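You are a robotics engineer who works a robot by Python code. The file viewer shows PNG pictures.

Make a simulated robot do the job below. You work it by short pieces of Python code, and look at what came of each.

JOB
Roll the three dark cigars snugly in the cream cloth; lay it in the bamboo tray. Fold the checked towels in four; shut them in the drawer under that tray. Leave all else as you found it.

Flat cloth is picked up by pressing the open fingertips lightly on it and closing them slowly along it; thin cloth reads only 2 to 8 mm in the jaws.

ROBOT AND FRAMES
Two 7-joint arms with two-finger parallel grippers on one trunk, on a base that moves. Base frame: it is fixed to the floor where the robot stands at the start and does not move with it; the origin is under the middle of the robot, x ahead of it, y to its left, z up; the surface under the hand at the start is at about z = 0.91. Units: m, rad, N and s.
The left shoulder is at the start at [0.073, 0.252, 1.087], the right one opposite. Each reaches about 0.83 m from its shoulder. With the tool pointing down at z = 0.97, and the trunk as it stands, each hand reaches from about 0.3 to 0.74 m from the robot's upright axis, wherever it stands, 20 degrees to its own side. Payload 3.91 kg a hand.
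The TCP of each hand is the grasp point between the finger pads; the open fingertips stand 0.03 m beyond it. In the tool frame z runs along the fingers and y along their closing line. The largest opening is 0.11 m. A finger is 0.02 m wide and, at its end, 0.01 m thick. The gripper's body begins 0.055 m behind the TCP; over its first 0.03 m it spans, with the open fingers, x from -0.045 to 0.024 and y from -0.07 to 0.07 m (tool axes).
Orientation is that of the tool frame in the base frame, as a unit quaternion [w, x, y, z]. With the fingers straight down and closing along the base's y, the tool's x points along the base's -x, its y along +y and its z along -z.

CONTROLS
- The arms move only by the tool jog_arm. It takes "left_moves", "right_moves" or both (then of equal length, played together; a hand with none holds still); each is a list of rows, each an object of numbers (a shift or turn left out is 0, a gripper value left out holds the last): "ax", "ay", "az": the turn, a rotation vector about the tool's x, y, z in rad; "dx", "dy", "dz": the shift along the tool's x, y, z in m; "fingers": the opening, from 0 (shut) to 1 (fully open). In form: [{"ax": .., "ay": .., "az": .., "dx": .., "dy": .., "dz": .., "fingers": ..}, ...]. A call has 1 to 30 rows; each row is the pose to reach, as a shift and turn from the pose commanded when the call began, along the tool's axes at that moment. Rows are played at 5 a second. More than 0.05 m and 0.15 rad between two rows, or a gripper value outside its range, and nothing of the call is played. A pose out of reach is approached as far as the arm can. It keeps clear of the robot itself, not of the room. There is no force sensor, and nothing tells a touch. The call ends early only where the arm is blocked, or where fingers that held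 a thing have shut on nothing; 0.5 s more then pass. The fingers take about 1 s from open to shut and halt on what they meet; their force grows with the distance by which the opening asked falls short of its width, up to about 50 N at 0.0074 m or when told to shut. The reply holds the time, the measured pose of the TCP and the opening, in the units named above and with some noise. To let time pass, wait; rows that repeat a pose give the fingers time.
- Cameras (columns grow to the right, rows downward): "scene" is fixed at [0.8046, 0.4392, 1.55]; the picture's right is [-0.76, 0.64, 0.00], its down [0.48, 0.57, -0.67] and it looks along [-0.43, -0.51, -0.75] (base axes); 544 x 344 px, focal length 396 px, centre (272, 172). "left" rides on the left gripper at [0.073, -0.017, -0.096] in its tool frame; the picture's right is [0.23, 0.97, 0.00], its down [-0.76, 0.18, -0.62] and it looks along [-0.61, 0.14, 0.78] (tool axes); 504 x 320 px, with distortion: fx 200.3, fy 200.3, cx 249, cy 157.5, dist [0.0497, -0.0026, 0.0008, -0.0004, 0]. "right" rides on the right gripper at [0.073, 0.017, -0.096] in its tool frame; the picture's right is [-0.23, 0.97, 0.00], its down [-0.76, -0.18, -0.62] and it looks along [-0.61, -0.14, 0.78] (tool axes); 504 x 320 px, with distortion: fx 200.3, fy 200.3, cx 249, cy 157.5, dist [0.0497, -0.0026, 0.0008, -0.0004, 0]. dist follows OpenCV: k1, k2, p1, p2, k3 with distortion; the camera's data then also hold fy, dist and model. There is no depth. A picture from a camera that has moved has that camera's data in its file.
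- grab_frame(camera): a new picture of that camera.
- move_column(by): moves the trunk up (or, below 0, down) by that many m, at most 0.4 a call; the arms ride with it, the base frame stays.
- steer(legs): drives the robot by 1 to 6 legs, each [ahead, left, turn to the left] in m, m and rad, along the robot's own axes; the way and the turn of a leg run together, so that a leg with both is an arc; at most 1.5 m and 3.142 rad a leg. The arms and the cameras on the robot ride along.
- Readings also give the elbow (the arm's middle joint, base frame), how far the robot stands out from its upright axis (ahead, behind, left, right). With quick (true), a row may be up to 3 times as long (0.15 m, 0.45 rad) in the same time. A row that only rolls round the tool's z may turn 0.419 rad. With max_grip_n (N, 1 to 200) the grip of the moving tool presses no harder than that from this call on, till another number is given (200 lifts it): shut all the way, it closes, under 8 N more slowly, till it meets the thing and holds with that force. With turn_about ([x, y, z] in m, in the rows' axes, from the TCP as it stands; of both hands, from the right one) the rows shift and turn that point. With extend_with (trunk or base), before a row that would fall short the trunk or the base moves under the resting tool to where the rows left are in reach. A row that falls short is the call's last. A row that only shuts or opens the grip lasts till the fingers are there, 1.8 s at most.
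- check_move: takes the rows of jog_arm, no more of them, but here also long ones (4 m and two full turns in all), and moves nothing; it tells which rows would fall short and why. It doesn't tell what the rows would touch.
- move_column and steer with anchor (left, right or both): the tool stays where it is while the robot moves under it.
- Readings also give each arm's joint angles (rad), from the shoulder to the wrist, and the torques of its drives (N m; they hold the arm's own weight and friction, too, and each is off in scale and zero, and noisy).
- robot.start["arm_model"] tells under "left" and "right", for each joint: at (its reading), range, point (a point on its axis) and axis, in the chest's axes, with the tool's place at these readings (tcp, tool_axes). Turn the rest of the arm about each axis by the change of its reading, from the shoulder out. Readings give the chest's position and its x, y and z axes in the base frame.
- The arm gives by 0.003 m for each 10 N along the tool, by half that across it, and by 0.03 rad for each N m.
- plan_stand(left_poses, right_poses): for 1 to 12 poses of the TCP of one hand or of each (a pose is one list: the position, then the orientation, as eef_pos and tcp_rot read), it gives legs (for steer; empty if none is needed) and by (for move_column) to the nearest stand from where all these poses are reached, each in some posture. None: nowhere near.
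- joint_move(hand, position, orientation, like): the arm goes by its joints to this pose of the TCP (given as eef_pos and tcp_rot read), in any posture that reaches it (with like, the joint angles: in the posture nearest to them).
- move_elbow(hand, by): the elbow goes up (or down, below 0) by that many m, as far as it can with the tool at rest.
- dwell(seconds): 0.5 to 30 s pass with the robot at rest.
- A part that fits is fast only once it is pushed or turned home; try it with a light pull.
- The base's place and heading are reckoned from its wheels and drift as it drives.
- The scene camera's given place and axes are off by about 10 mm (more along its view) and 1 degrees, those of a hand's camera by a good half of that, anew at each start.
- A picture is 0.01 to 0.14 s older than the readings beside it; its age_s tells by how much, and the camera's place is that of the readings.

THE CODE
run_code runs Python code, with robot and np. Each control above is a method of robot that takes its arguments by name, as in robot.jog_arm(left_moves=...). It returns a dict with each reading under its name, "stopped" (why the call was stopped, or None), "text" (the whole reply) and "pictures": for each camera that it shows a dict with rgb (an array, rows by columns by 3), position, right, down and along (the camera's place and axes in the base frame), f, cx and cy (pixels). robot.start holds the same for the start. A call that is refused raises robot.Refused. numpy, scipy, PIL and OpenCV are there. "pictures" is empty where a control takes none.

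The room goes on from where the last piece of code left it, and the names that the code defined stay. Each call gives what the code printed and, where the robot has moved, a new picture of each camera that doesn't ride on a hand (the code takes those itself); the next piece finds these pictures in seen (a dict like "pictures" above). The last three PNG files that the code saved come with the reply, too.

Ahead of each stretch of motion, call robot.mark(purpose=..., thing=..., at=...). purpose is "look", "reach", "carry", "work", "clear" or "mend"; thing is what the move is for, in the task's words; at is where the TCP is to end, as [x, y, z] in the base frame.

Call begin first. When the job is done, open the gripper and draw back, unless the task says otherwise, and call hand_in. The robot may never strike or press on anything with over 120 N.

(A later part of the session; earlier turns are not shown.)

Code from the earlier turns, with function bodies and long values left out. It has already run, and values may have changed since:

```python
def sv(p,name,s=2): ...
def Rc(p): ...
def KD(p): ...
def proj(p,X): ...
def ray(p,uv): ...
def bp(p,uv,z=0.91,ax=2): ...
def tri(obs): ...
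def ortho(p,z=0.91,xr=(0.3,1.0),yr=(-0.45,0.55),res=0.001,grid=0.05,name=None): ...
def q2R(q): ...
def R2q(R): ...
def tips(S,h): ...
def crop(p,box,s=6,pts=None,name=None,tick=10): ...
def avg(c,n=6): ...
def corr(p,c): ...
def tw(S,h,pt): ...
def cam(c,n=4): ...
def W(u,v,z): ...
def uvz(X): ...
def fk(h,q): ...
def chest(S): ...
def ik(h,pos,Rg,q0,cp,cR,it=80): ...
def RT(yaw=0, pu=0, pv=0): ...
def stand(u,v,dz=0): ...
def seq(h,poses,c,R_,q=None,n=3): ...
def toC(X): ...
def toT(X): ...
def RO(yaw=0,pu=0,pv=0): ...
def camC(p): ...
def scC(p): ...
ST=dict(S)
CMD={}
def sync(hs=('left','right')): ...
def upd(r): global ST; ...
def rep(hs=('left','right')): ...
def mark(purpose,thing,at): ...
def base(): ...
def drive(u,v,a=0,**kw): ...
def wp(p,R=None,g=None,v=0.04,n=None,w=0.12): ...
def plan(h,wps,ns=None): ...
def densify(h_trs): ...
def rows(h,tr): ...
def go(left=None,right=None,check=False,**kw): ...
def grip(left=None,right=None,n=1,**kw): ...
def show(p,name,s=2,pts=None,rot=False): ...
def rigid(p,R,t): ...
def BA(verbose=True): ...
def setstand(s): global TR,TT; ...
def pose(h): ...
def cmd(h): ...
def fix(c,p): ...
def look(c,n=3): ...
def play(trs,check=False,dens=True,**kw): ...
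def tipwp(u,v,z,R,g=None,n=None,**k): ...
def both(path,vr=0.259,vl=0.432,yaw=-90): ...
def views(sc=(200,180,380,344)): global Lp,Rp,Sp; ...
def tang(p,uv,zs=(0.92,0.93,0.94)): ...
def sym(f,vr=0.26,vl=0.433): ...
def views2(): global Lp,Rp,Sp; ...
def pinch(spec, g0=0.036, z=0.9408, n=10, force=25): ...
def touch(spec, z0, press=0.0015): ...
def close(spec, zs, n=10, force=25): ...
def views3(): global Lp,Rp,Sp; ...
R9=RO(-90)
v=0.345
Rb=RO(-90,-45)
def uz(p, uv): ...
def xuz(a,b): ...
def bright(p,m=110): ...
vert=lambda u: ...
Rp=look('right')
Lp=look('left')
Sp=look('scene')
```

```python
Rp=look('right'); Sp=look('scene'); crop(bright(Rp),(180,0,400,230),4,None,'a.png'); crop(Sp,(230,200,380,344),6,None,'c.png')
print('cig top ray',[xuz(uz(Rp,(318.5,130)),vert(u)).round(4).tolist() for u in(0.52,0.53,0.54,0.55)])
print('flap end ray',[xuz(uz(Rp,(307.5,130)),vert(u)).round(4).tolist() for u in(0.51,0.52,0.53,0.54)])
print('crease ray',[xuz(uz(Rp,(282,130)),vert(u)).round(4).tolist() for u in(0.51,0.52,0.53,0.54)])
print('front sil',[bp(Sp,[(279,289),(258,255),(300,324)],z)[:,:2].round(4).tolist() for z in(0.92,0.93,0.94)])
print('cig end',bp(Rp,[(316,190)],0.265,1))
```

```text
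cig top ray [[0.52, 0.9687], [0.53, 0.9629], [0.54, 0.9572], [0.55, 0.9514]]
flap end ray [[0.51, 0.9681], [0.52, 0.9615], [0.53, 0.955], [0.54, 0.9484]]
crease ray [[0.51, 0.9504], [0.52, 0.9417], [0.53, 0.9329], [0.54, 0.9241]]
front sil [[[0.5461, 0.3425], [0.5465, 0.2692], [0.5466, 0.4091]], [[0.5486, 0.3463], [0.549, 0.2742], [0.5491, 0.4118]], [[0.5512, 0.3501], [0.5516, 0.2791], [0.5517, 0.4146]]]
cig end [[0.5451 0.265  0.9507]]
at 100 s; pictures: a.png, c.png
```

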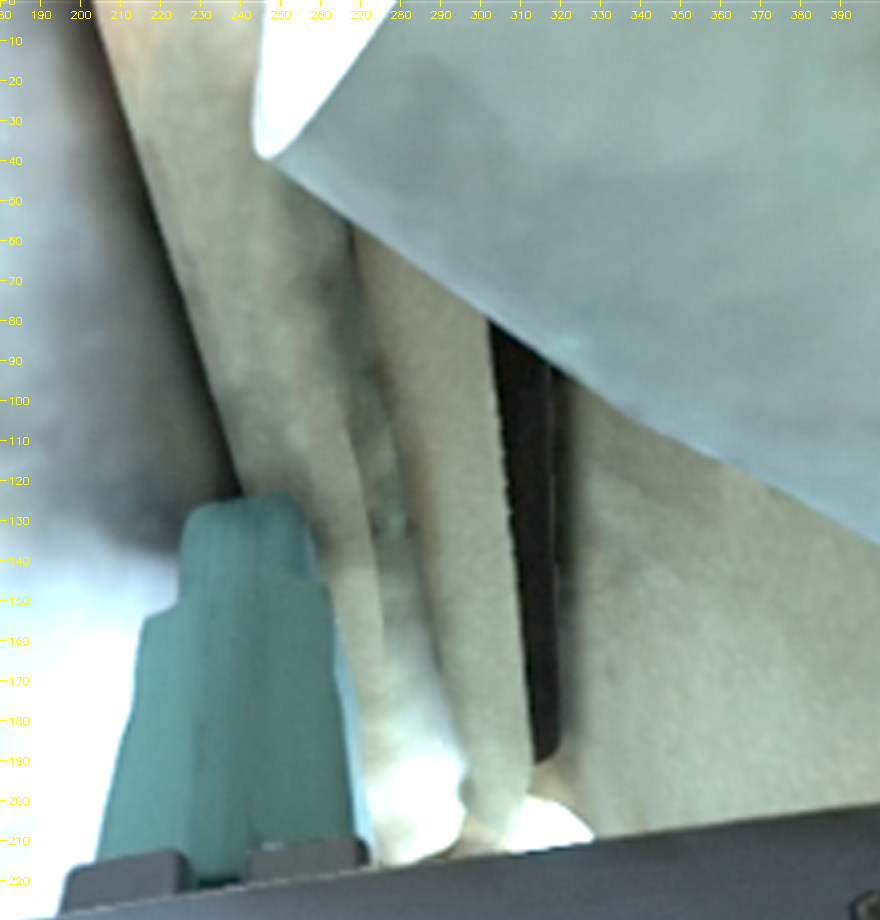

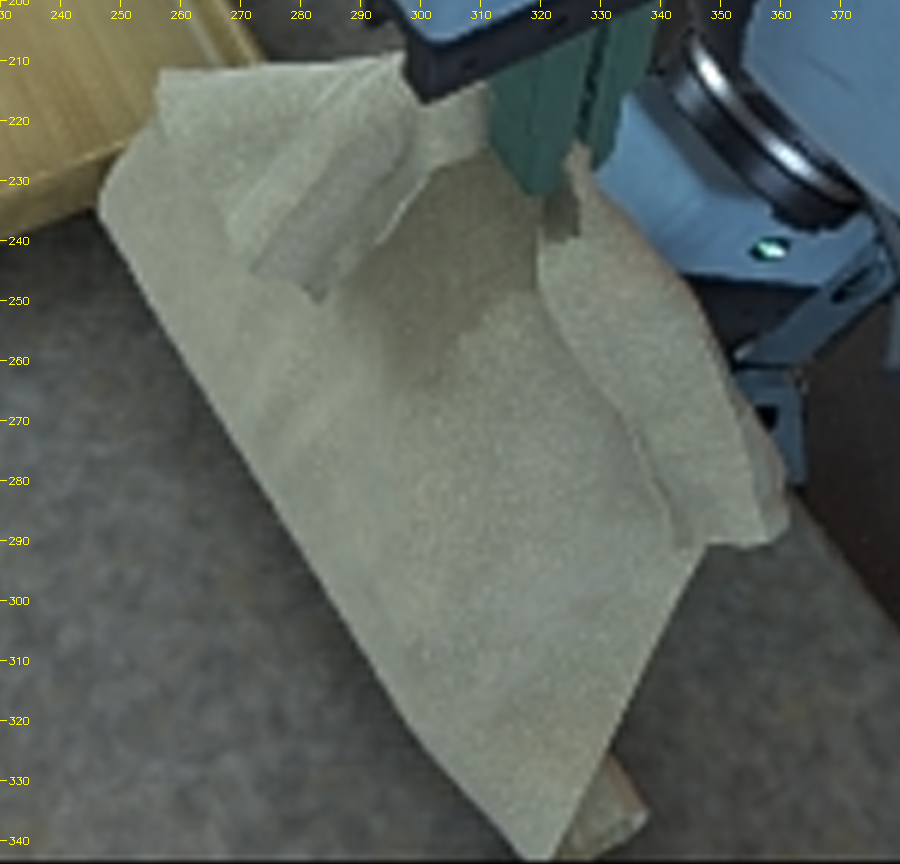

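```python
mark('mend','dark cigars',[0.50,0.345,0.957])
go(left=[tipwp(0.525,0.347,1.074,R9,n=3),tipwp(0.555,0.347,1.058,R9,n=3),tipwp(0.56,0.347,1.055,R9,n=2),tipwp(0.56,0.347,1.055,R9,n=2)],
   right=[tipwp(0.5015,v,0.9225,Rb,n=3),tipwp(0.503,v,0.936,Rb,n=3),tipwp(0.5205,v,0.944,Rb,n=2),tipwp(0.5205,v,0.938,Rb,n=2)]); rep()
Rp=look('right'); Lp=look('left'); Sp=look('scene'); crop(bright(Rp),(180,0,400,230),4,None,'a.png'); crop(Lp,(160,0,340,180),5,None,'b.png'); crop(Sp,(210,200,360,344),6,None,'c.png');
```

```text
left at [0.5603 0.3476 1.0852] err [0.3 0.6 0.2] rot [ 0.2 -0.1 -0.2] gap 0.0023 q [ 2.6   0.37 -1.62  1.7   2.04 -1.64 -0.24] tau [16.59, 0.41, 7.31, -3.01, -0.03, 0.08, 0.0]
right at [0.4997 0.3455 0.9593] err [0.4 0.5 0.1] rot [-0.1 -0.  -0.1] gap 0.0 q [ 2.65 -0.07 -1.87  2.16 -1.93  1.48  0.71] tau [12.86, 3.41, 5.8, -1.99, -0.4, 0.72, 0.04]
clock 102.8
at 103 s; pictures: scene, a.png, b.png, c.png
```

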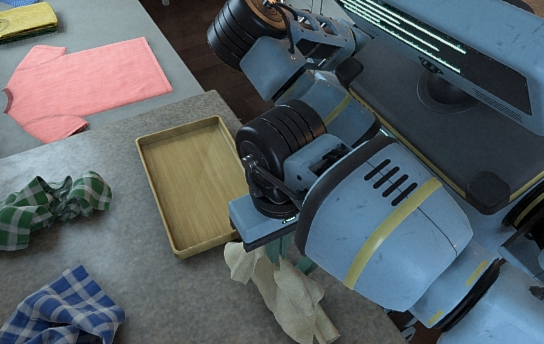

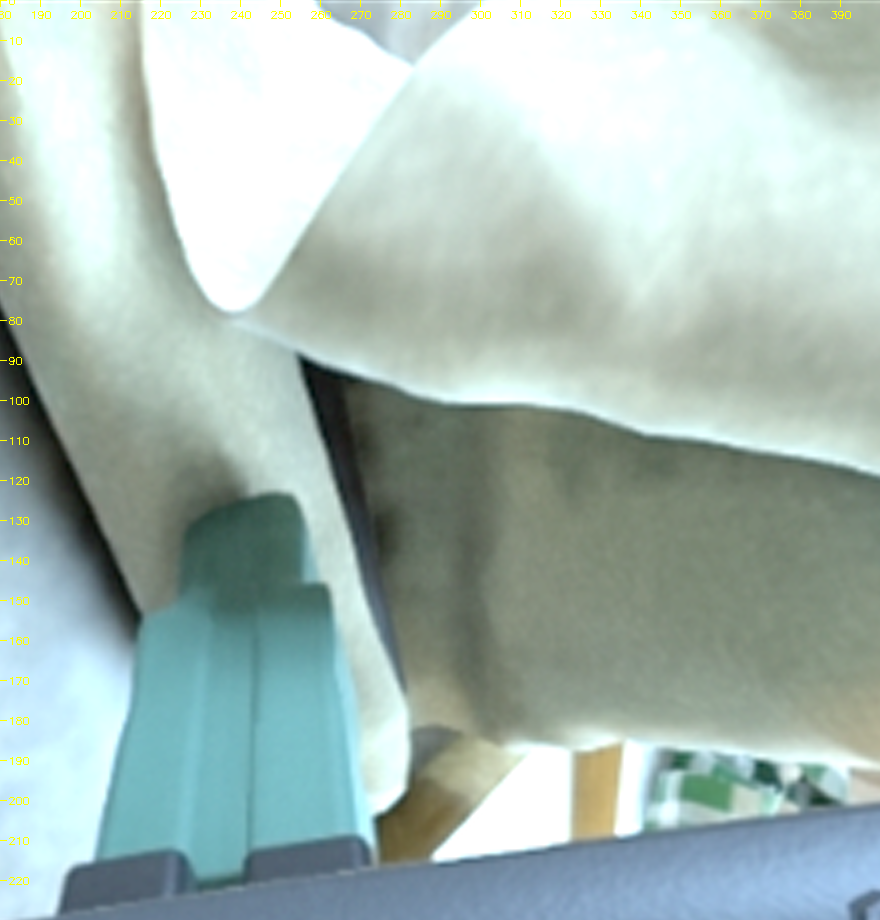

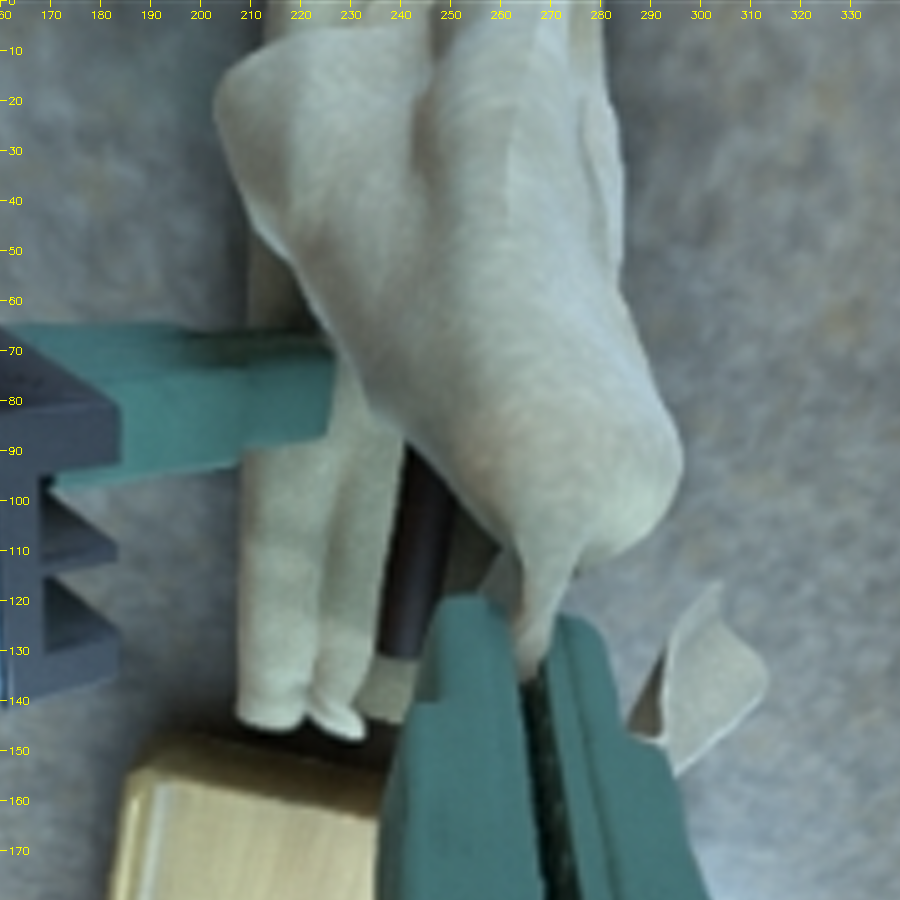

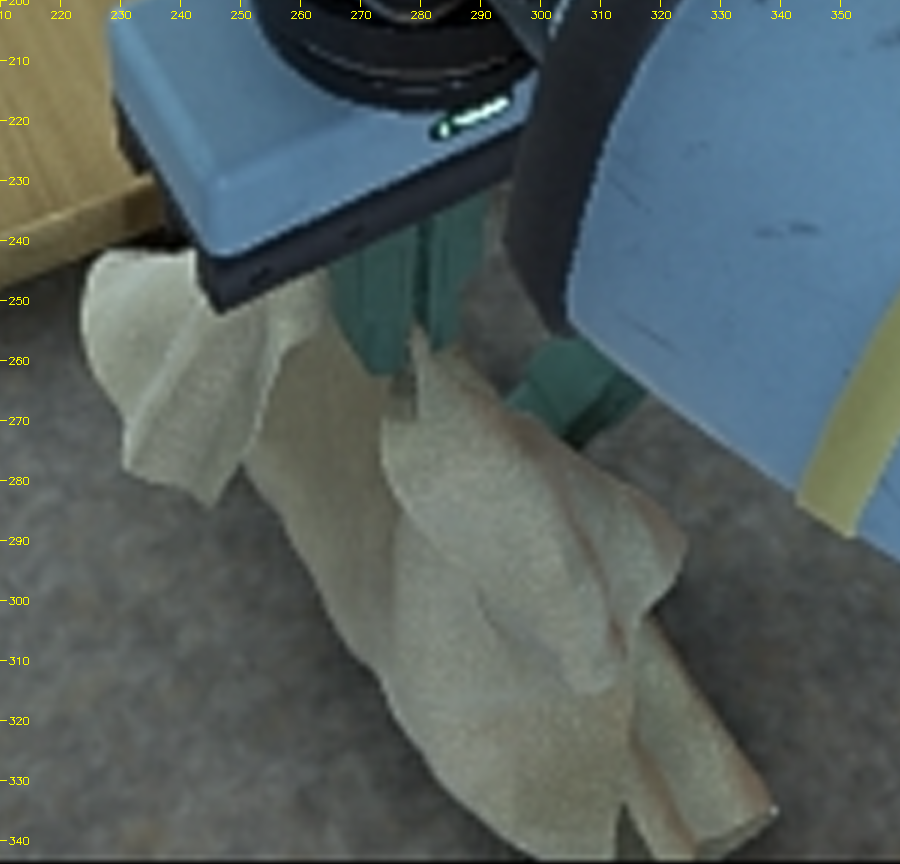

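```python
print('front cigar',bp(Lp,[(245.5,97),(241,128)],0.9215),'rear',bp(Lp,[(210,50),(208,100),(207.5,140)],0.923),'flap end',xuz(uz(Rp,(263,120)),uz(Lp,(240,95))))
z=0.938
for k in range(3):
    z-=0.0017; go(right=[tipwp(0.5205,v,z,Rb,n=1)]); e=pose('right')[0]-cmd('right')[0]; print(z,(e*1000).round(1),ST['right_joint torques'])
    if e[2]>0.0006: break
```

```text
front cigar [[0.5541 0.3194 0.9215]
 [0.5572 0.2719 0.9215]] rear [[0.5035 0.3648 0.923 ]
 [0.5061 0.3053 0.923 ]
 [0.5109 0.2414 0.923 ]] flap end [0.5459 0.9333]
0.9362999999999999 [0.1 0.8 1.2] [10.53, 3.2, 4.67, -1.97, -0.33, 0.33, 0.07]
at 103 s; pictures: scene
```

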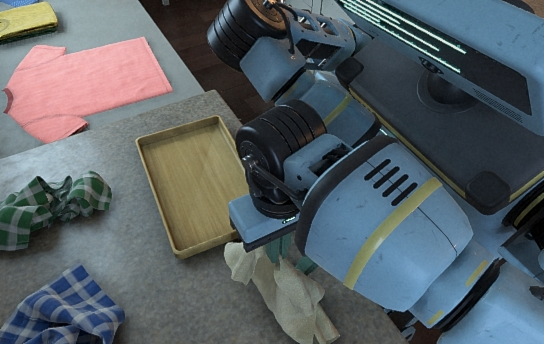

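```python
mark('mend','dark cigars',[0.516,0.347,1.113])
go(left=[tipwp(u,0.347,z,R9,n=n) for u,z,n in[(0.552,1.068,2),(0.535,1.079,3),(0.517,1.083,3)]]); rep()
Rp=look('right'); Lp=look('left'); Sp=look('scene'); crop(bright(Rp),(180,0,400,230),4,None,'a.png'); crop(Lp,(160,0,340,180),5,None,'b.png'); crop(Sp,(210,200,360,344),6,None,'c.png');
```

```text
left at [0.5173 0.3481 1.1133] err [0.3 1.1 0.3] rot [ 0.1 -0.2 -0.2] gap 0.0023 q [ 2.66  0.4  -1.56  1.79  2.11 -1.68 -0.14] tau [15.08, 0.18, 7.13, -3.61, 0.01, 0.07, 0.02]
right at [0.4992 0.3457 0.9587] err [-0.1  0.7  1.2] rot [-0.1 -0.2 -0.1] gap 0.0 q [ 2.65 -0.07 -1.87  2.16 -1.94  1.48  0.71] tau [11.33, 3.61, 4.65, -1.94, -0.13, 0.31, 0.09]
clock 105.4
at 106 s; pictures: scene, a.png, b.png, c.png
```

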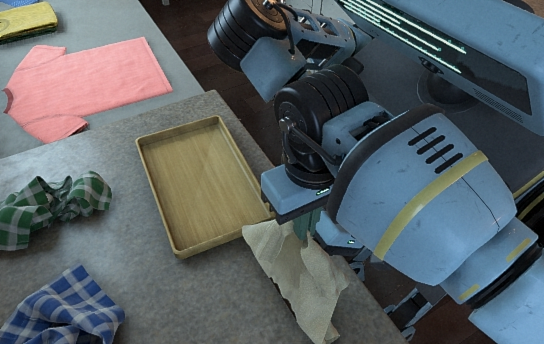

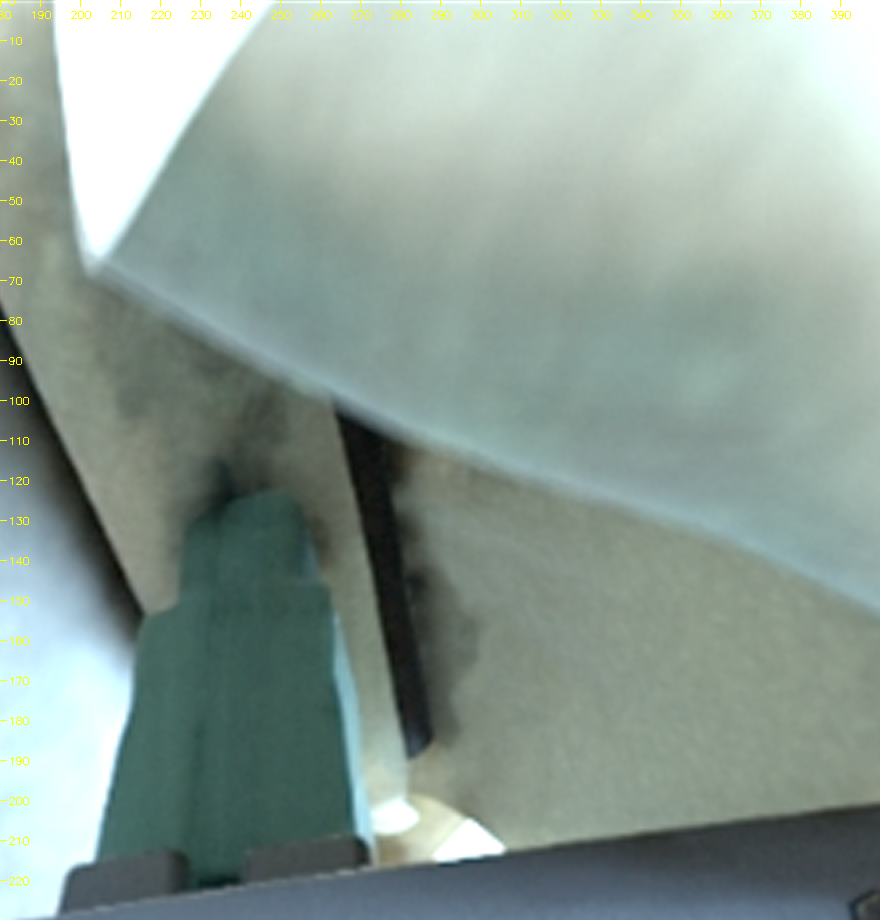

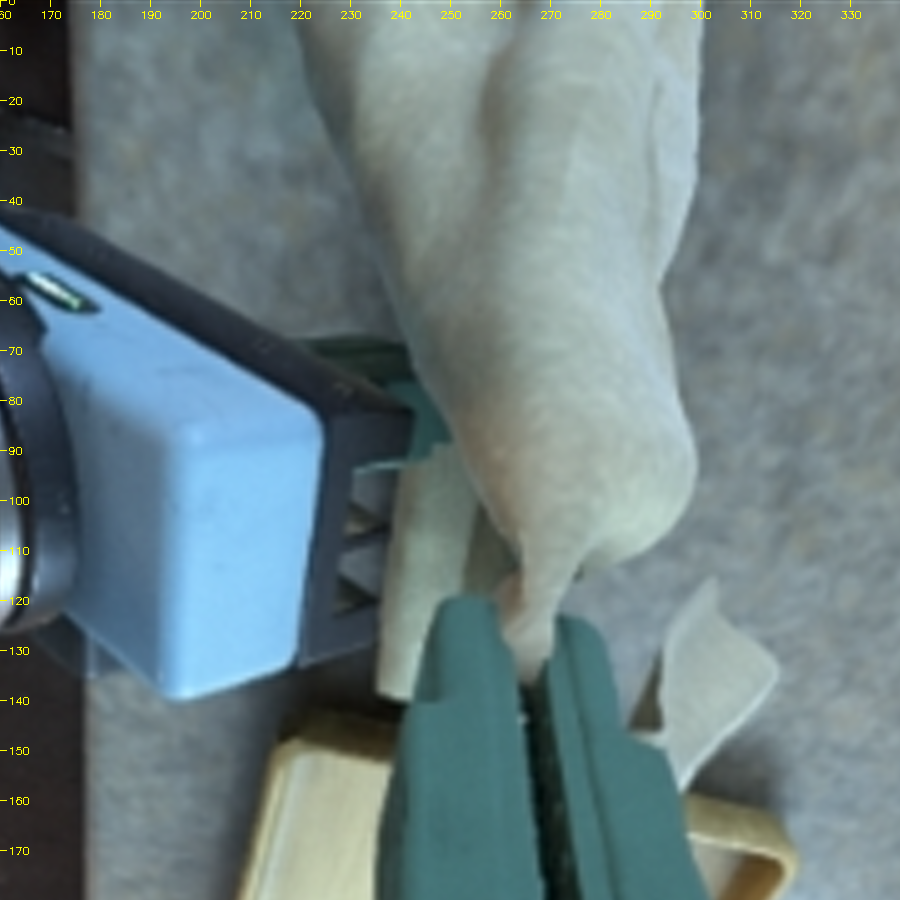

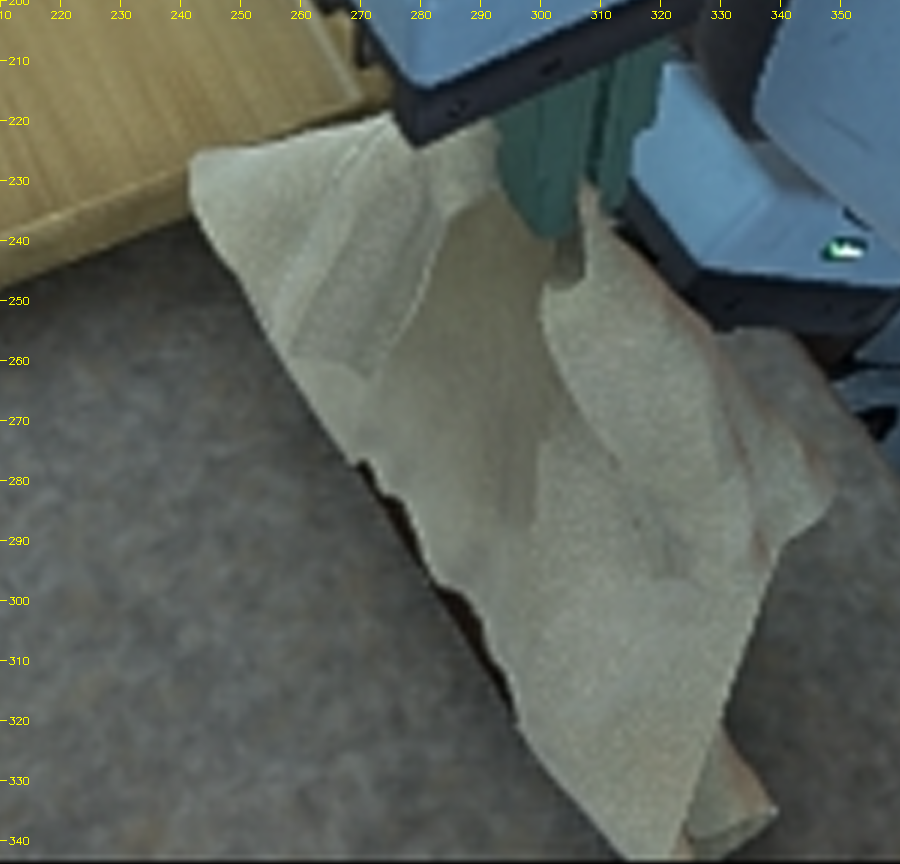

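```python
print('cig top ray',[xuz(uz(Rp,(280.5,140)),vert(u)).round(4).tolist() for u in(0.52,0.53,0.54,0.55)])
print('flap end ray',[xuz(uz(Rp,(271,140)),vert(u)).round(4).tolist() for u in(0.51,0.52,0.53,0.54)])
print('front sil',[bp(Sp,[(282,297),(268,277),(295,318)],z)[:,:2].round(4).tolist() for z in(0.92,0.93,0.94)])
print('cig end',bp(Rp,[(284,188)],0.265,1))
```

```text
cig top ray [[0.52, 0.9711], [0.53, 0.962], [0.54, 0.953], [0.55, 0.944]]
flap end ray [[0.51, 0.9736], [0.52, 0.9635], [0.53, 0.9534], [0.54, 0.9434]]
front sil [[[0.5488, 0.357], [0.5516, 0.3146], [0.5485, 0.3971]], [[0.5513, 0.3606], [0.554, 0.3189], [0.551, 0.4]], [[0.5538, 0.3641], [0.5565, 0.3231], [0.5535, 0.403]]]
cig end [[0.5493 0.265  0.9394]]
at 106 s; pictures: none, as the robot has not moved
```

```python
go(left=[tipwp(0.50,0.347,1.085,R9,n=4)]); rep()
def meas_top():
    global Rp,Sp
    Rp=look('right'); Sp=look('scene'); crop(bright(Rp),(180,40,400,230),4,None,'a.png'); crop(Sp,(230,200,380,344),6,None,'c.png')
meas_top()
```

```text
left at [0.5002 0.3475 1.1147] err [ 0.2  0.5 -0.3] rot [ 0.  -0.3 -0.3] gap 0.0023 q [ 2.68  0.41 -1.56  1.84  2.14 -1.66 -0.11] tau [14.14, 0.37, 7.0, -3.66, 0.04, 0.02, 0.05]
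right at [0.4992 0.3458 0.9589] err [-0.1  0.8  1.4] rot [-0.1 -0.3 -0.1] gap 0.0 q [ 2.65 -0.07 -1.87  2.16 -1.94  1.48  0.71] tau [11.76, 4.0, 4.7, -2.74, -0.07, 0.3, 0.04]
clock 107.3
at 108 s; pictures: scene, a.png, c.png
```

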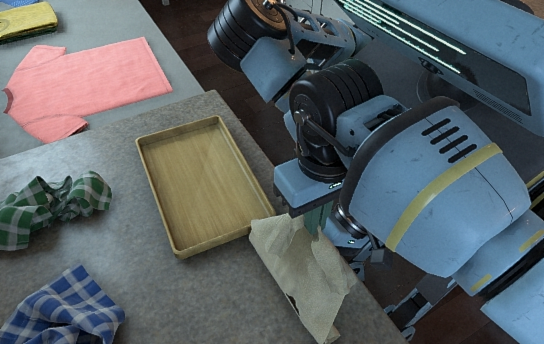

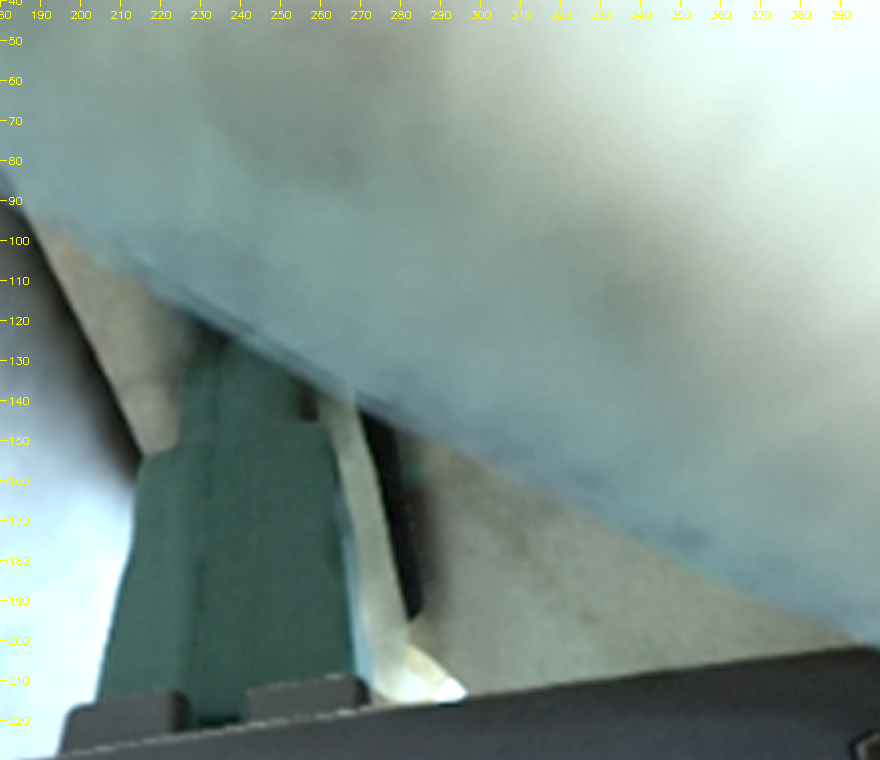

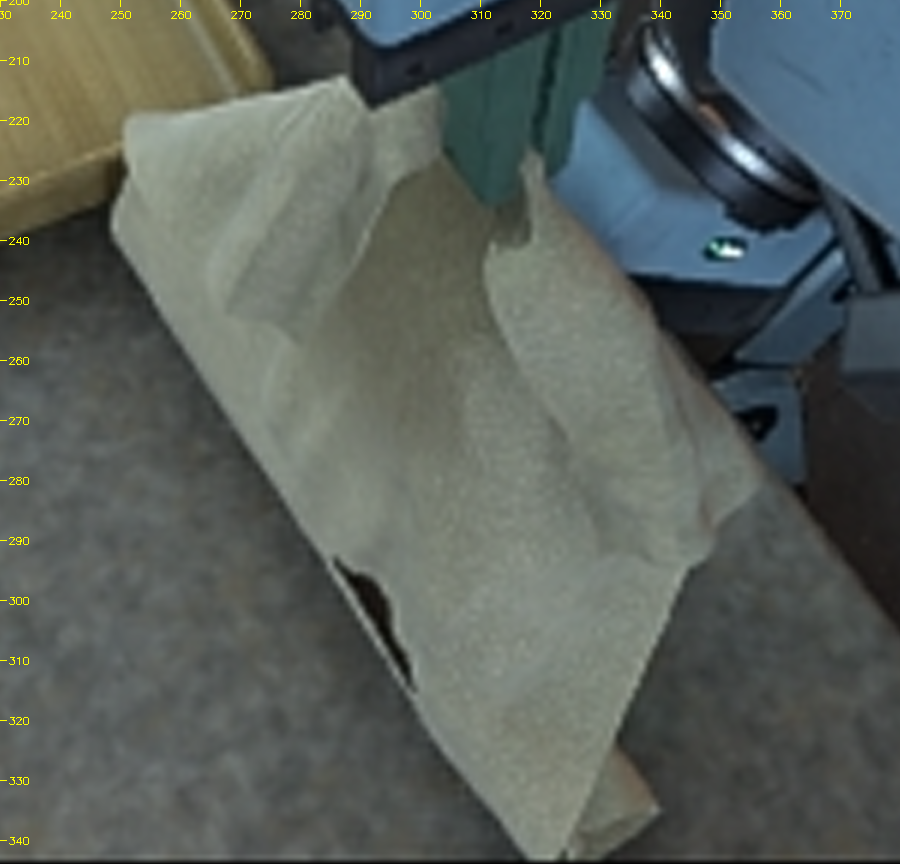

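```python
print('cig top ray',[xuz(uz(Rp,(282,165)),vert(u)).round(4).tolist() for u in(0.52,0.53,0.54,0.55)])
print('front sil',[bp(Sp,[(284,294),(268,270),(300,320)],z)[:,:2].round(4).tolist() for z in(0.92,0.93,0.94)])
print('cig end',bp(Rp,[(283.5,195)],0.265,1))
```

```text
cig top ray [[0.52, 0.969], [0.53, 0.9597], [0.54, 0.9504], [0.55, 0.9411]]
front sil [[[0.5433, 0.3542], [0.5452, 0.3033], [0.5432, 0.4037]], [[0.5459, 0.3578], [0.5478, 0.3077], [0.5458, 0.4066]], [[0.5485, 0.3614], [0.5503, 0.3121], [0.5484, 0.4094]]]
cig end [[0.5417 0.265  0.9443]]
at 108 s; pictures: none, as the robot has not moved
```

```python
mark('mend','dark cigars',[0.472,0.347,1.105])
go(left=[tipwp(0.495,0.347,1.083,R9,n=2),tipwp(0.484,0.347,1.080,R9,n=3),tipwp(0.472,0.347,1.075,R9,n=3)],
   right=[tipwp(0.517,v,0.939,Rb,n=2),tipwp(0.504,v,0.935,Rb,n=3),tipwp(0.498,v,0.924,Rb,n=3)]); rep()
meas_top()
```

```text
left at [0.4718 0.3476 1.1048] err [-0.2  0.6 -0.2] rot [ 0.  -0.3 -0.1] gap 0.0023 q [ 2.68  0.42 -1.54  1.95  2.16 -1.62 -0.02] tau [13.48, -0.44, 6.6, -3.75, -0.06, 0.14, 0.04]
right at [0.4767 0.3459 0.9448] err [-0.1  0.9 -0.4] rot [-0.  -0.1 -0. ] gap 0.0 q [ 2.64 -0.12 -1.88  2.2  -1.94  1.5   0.8 ] tau [12.66, 4.96, 5.69, -1.98, -0.54, 0.68, 0.06]
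clock 110.3
at 111 s; pictures: scene, a.png, c.png
```

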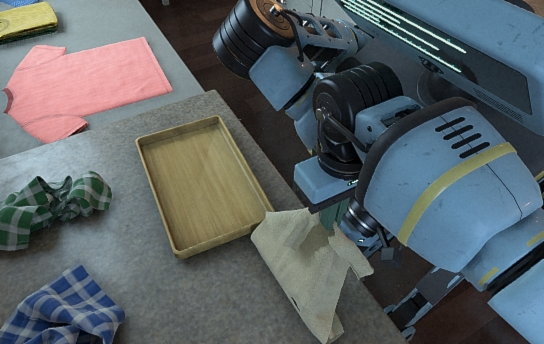

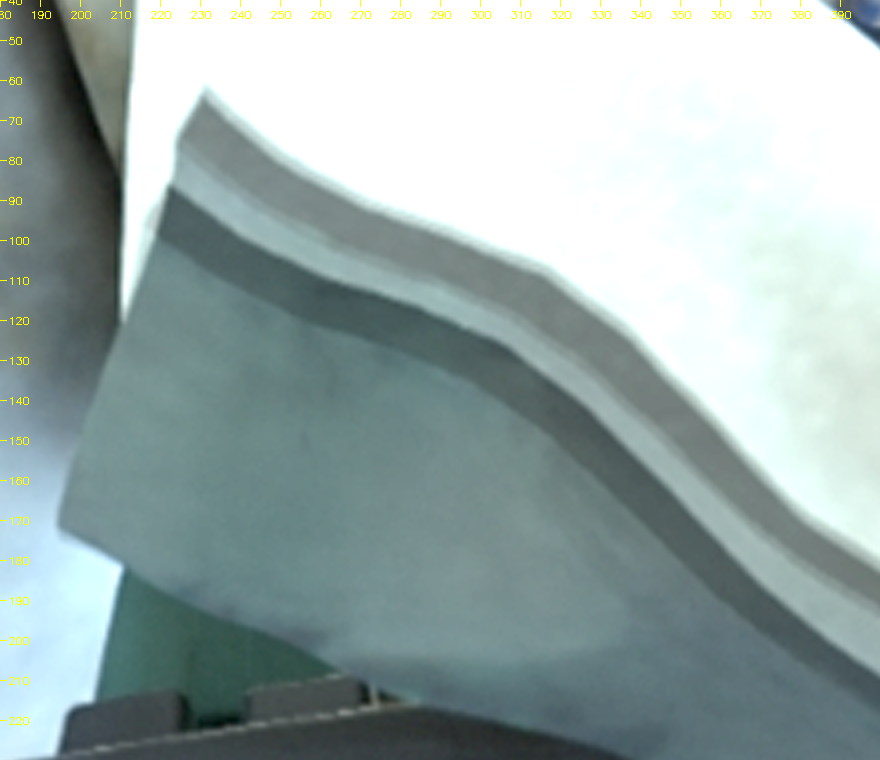

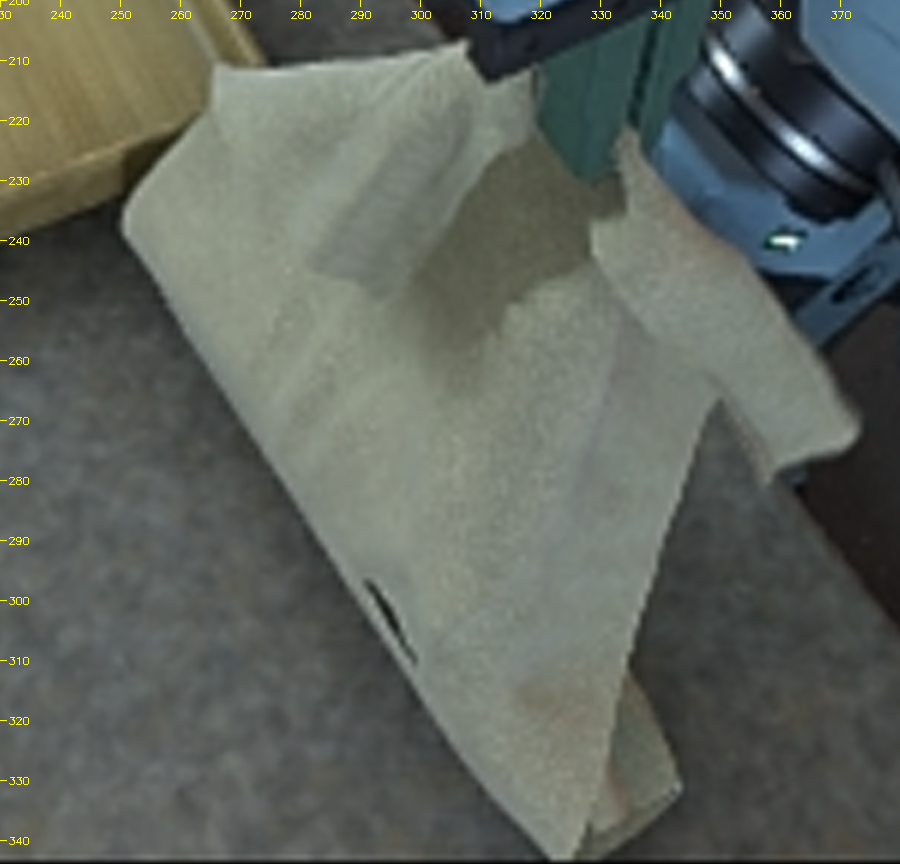

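```python
print('front sil',[bp(Sp,[(287.5,297),(270,269),(303,320)],z)[:,:2].round(4).tolist() for z in(0.92,0.93,0.94)])
print('patch',[bp(Sp,[(295,303)],z)[:,:2].round(4).tolist() for z in(0.92,0.93,0.94,0.95)])
print('rear',bp(Sp,[(343.5,331),(335,312)],0.917), bp(Rp,[(195,42),(208,80)],0.918))
Lp=look('left'); show(Lp,'b.png'); show(look('right'),'a.png')
```

```text
front sil [[[0.5409, 0.3614], [0.5412, 0.3033], [0.5391, 0.4061]], [[0.5435, 0.3649], [0.5439, 0.3077], [0.5417, 0.4089]], [[0.5461, 0.3684], [0.5465, 0.3122], [0.5444, 0.4117]]]
patch [[[0.5355, 0.3762]], [[0.5382, 0.3795]], [[0.5409, 0.3827]], [[0.5436, 0.386]]]
rear [[0.4921 0.4511 0.917 ]
 [0.486  0.4198 0.917 ]] [[0.4886 0.4077 0.918 ]
 [0.4884 0.3889 0.918 ]]
at 112 s; pictures: b.png, a.png
```

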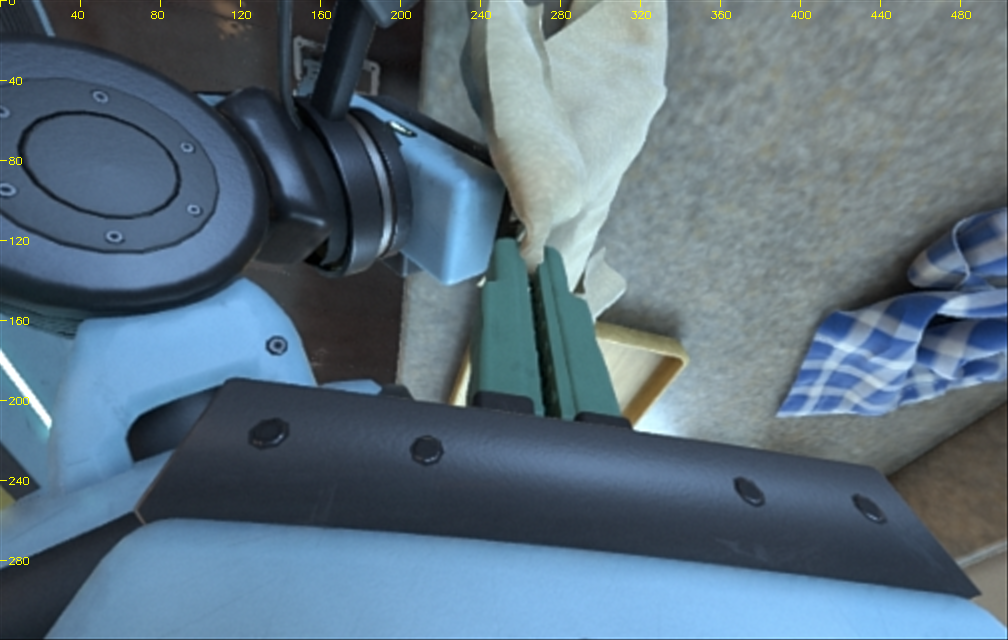

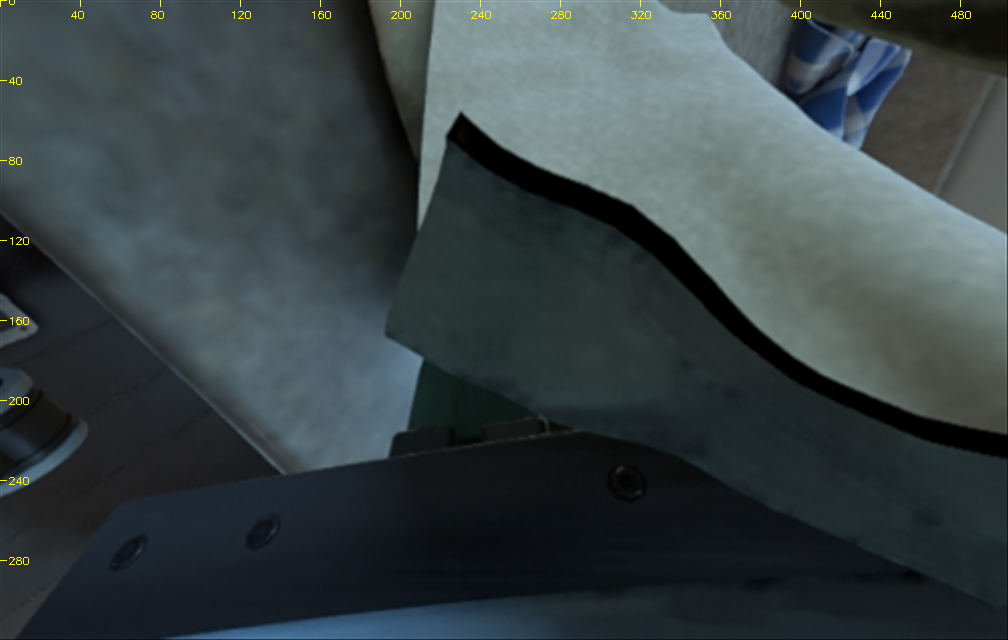

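```python
wr=[tipwp(0.474,0.335,0.928,Rb,n=2),tipwp(0.455,0.25,0.94,Rb,n=3),tipwp(0.452,0.15,0.965,RO(-90,-35),0.03,n=3),tipwp(0.49,0.13,1.0,RO(-90,-10),0.07,n=4)]
wl=[tipwp(0.472,0.347,1.075,R9,n=2),tipwp(0.47,0.347,1.074,R9,n=3),tipwp(0.452,0.347,1.066,R9,n=3),tipwp(0.425,0.347,1.044,R9,n=4)]
go(left=wl+[tipwp(0.397,0.347,0.995,R9,n=3),tipwp(0.40,0.347,0.935,R9,n=3)],right=wr+[wr[-1],wr[-1]],check=True)
```

```text
20 rows: right hand would fall short: row 1, 2, 3, 4, 5, 6, 7, 8, 9, 10, 11 (row 1: the arm would meet the robot's body; short by 0.006 m and 0.0 rad; another posture of the arm reaches the last pose; with extend_with the robot looks for a place from which the rows are in reach)
at 112 s; pictures: scene
```

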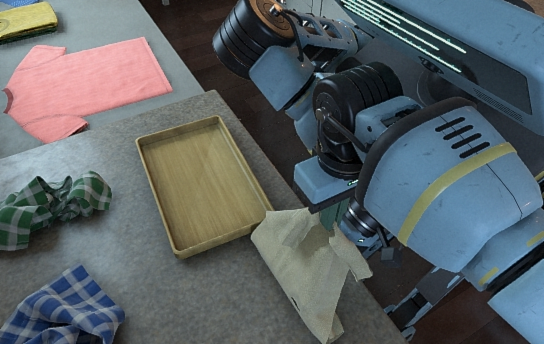

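```python
wr=[tipwp(0.49,0.325,0.927,RO(-90,-45,-4),n=2),tipwp(0.478,0.245,0.945,RO(-90,-43,-12),n=3),tipwp(0.474,0.16,0.965,RO(-90,-35,-10),0.03,n=3),tipwp(0.49,0.13,1.0,RO(-90,-10),0.07,n=4)]
go(left=wl+[tipwp(0.397,0.347,0.995,R9,n=3),tipwp(0.40,0.347,0.935,R9,n=3)],right=wr+[wr[-1],wr[-1]],check=True)
```

```text
20 rows: right hand would fall short: row 4, 5, 6, 7, 8, 9, 10 (row 4: the arm would meet the robot's body; short by 0.024 m and 0.035 rad; another posture of the arm reaches the last pose; with extend_with the robot looks for a place from which the rows are in reach)
at 112 s; pictures: scene
```

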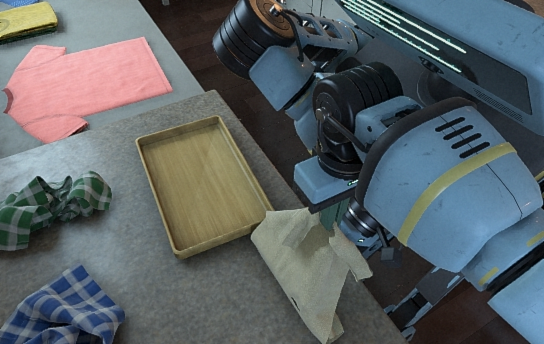

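```python
mark('clear','dark cigars',[0.427,0.345,0.945])
u0,v0,a0=base(); keep=CMD['left']
drive(u0-0.05,v0,a0,anchor='left'); rep()
wr=[tipwp(0.447,0.32,0.928,RO(-90,-43,-3),n=2),tipwp(0.45,0.24,0.945,RO(-90,-36,-8),n=3),tipwp(0.455,0.16,0.965,RO(-90,-25,-6),0.03,n=3),tipwp(0.48,0.14,1.0,RO(-90,-5),0.07,n=4)]
wl=[tipwp(0.472,0.347,1.075,R9,n=2),tipwp(0.466,0.347,1.072,R9,n=3),tipwp(0.447,0.347,1.062,R9,n=3),tipwp(0.42,0.347,1.038,R9,n=4)]
go(left=wl+[tipwp(0.397,0.347,0.995,R9,n=3),tipwp(0.40,0.347,0.935,R9,n=3)],right=wr+[wr[-1],wr[-1]],check=True)
show(look('right'),'a.png')
```

```text
base [ 0.0517  0.295  -0.0087]
left at [0.4719 0.3478 1.1052] err [0. 0. 0.] rot [0. 0. 0.] gap 0.0023 q [ 2.65  0.4  -1.58  1.79  2.1  -1.66 -0.15] tau [15.14, -0.2, 6.91, -3.25, -0.1, 0.12, 0.01]
right at [0.4265 0.3453 0.9454] err [0. 0. 0.] rot [0. 0. 0.] gap 0.0 q [ 2.64 -0.12 -1.88  2.2  -1.94  1.5   0.8 ] tau [11.87, 4.79, 5.74, -2.54, -0.53, 0.8, 0.06]
clock 113.2
20 rows: every row is in reach
at 114 s; pictures: scene, a.png
```

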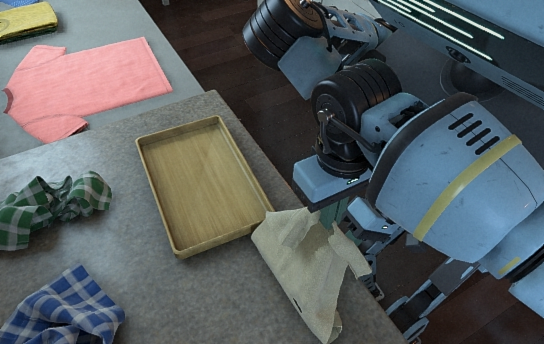

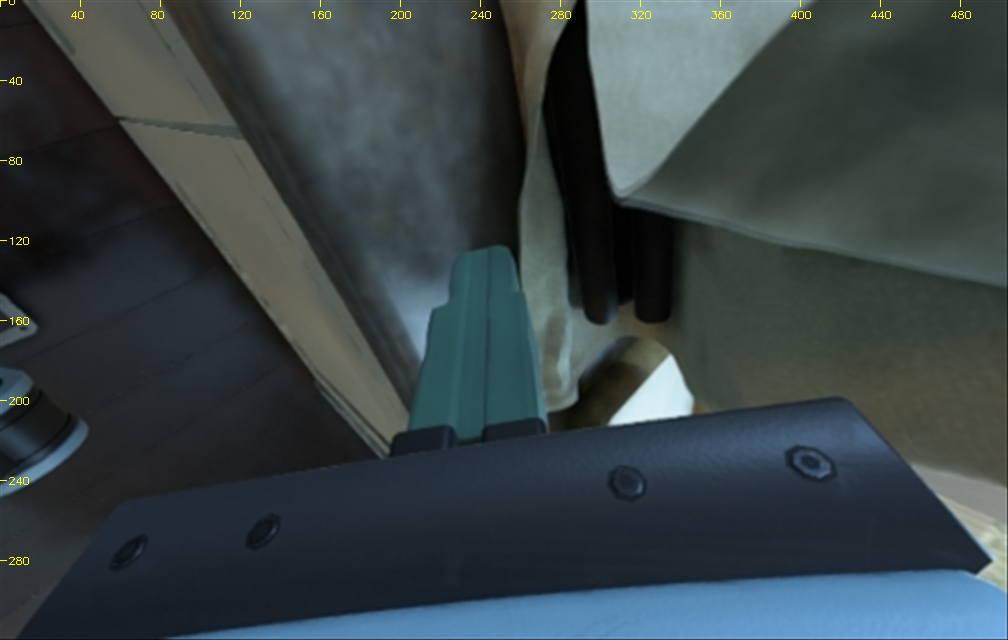

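```python
Rp=look('right',8); q=dict(Rp); q['rgb']=np.clip(255*(Rp['rgb'].astype(float)/60)**0.6,0,255); crop(q,(230,0,380,220),5,None,'a.png')
for uv in[(300,158),(326,158),(311,150),(288,150)]: print(uv,[bp(Rp,[uv],vv,1)[0].round(4).tolist() for vv in(0.267,0.275)])
```

```text
(300, 158) [[0.5217, 0.267, 0.9155], [0.5141, 0.275, 0.9211]]
(326, 158) [[0.5349, 0.267, 0.9393], [0.5266, 0.275, 0.9437]]
(311, 150) [[0.5397, 0.267, 0.9184], [0.5312, 0.275, 0.9239]]
(288, 150) [[0.5274, 0.267, 0.8949], [0.5195, 0.275, 0.9015]]
at 114 s; pictures: a.png
```

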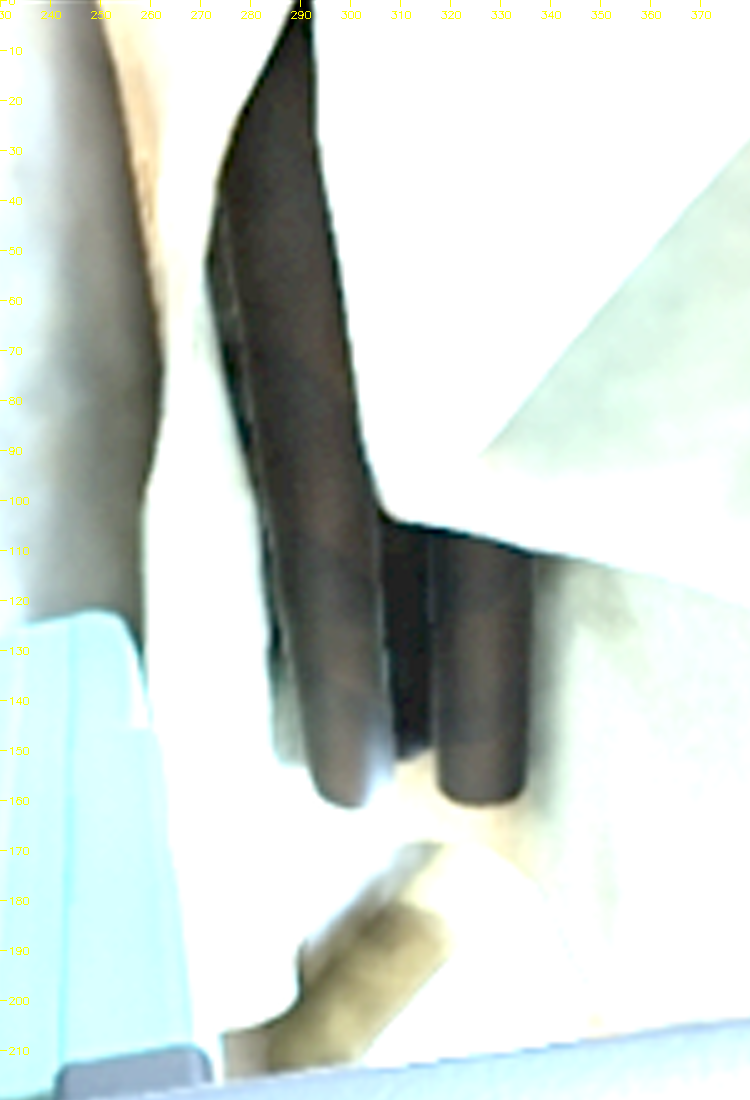

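```python
mark('work','cream cloth',[0.447,0.347,1.093])
go(left=[tipwp(0.447,0.347,1.063,R9,n=4)]); rep(['left'])
Rp=look('right',6); q=dict(Rp); q['rgb']=np.clip(255*(Rp['rgb'].astype(float)/80)**0.6,0,255); crop(q,(230,0,380,220),5,None,'a.png'); Sp=look('scene'); crop(Sp,(230,200,380,344),6,None,'c.png');
```

```text
left at [0.4478 0.3463 1.093 ] err [ 0.8 -0.7 -0. ] rot [ 0.  -0.3 -0.1] gap 0.0023 q [ 2.65  0.41 -1.57  1.9   2.1  -1.62 -0.07] tau [13.71, -0.37, 6.97, -3.91, -0.04, 0.13, 0.04]
clock 115.2
at 116 s; pictures: scene, a.png, c.png
```

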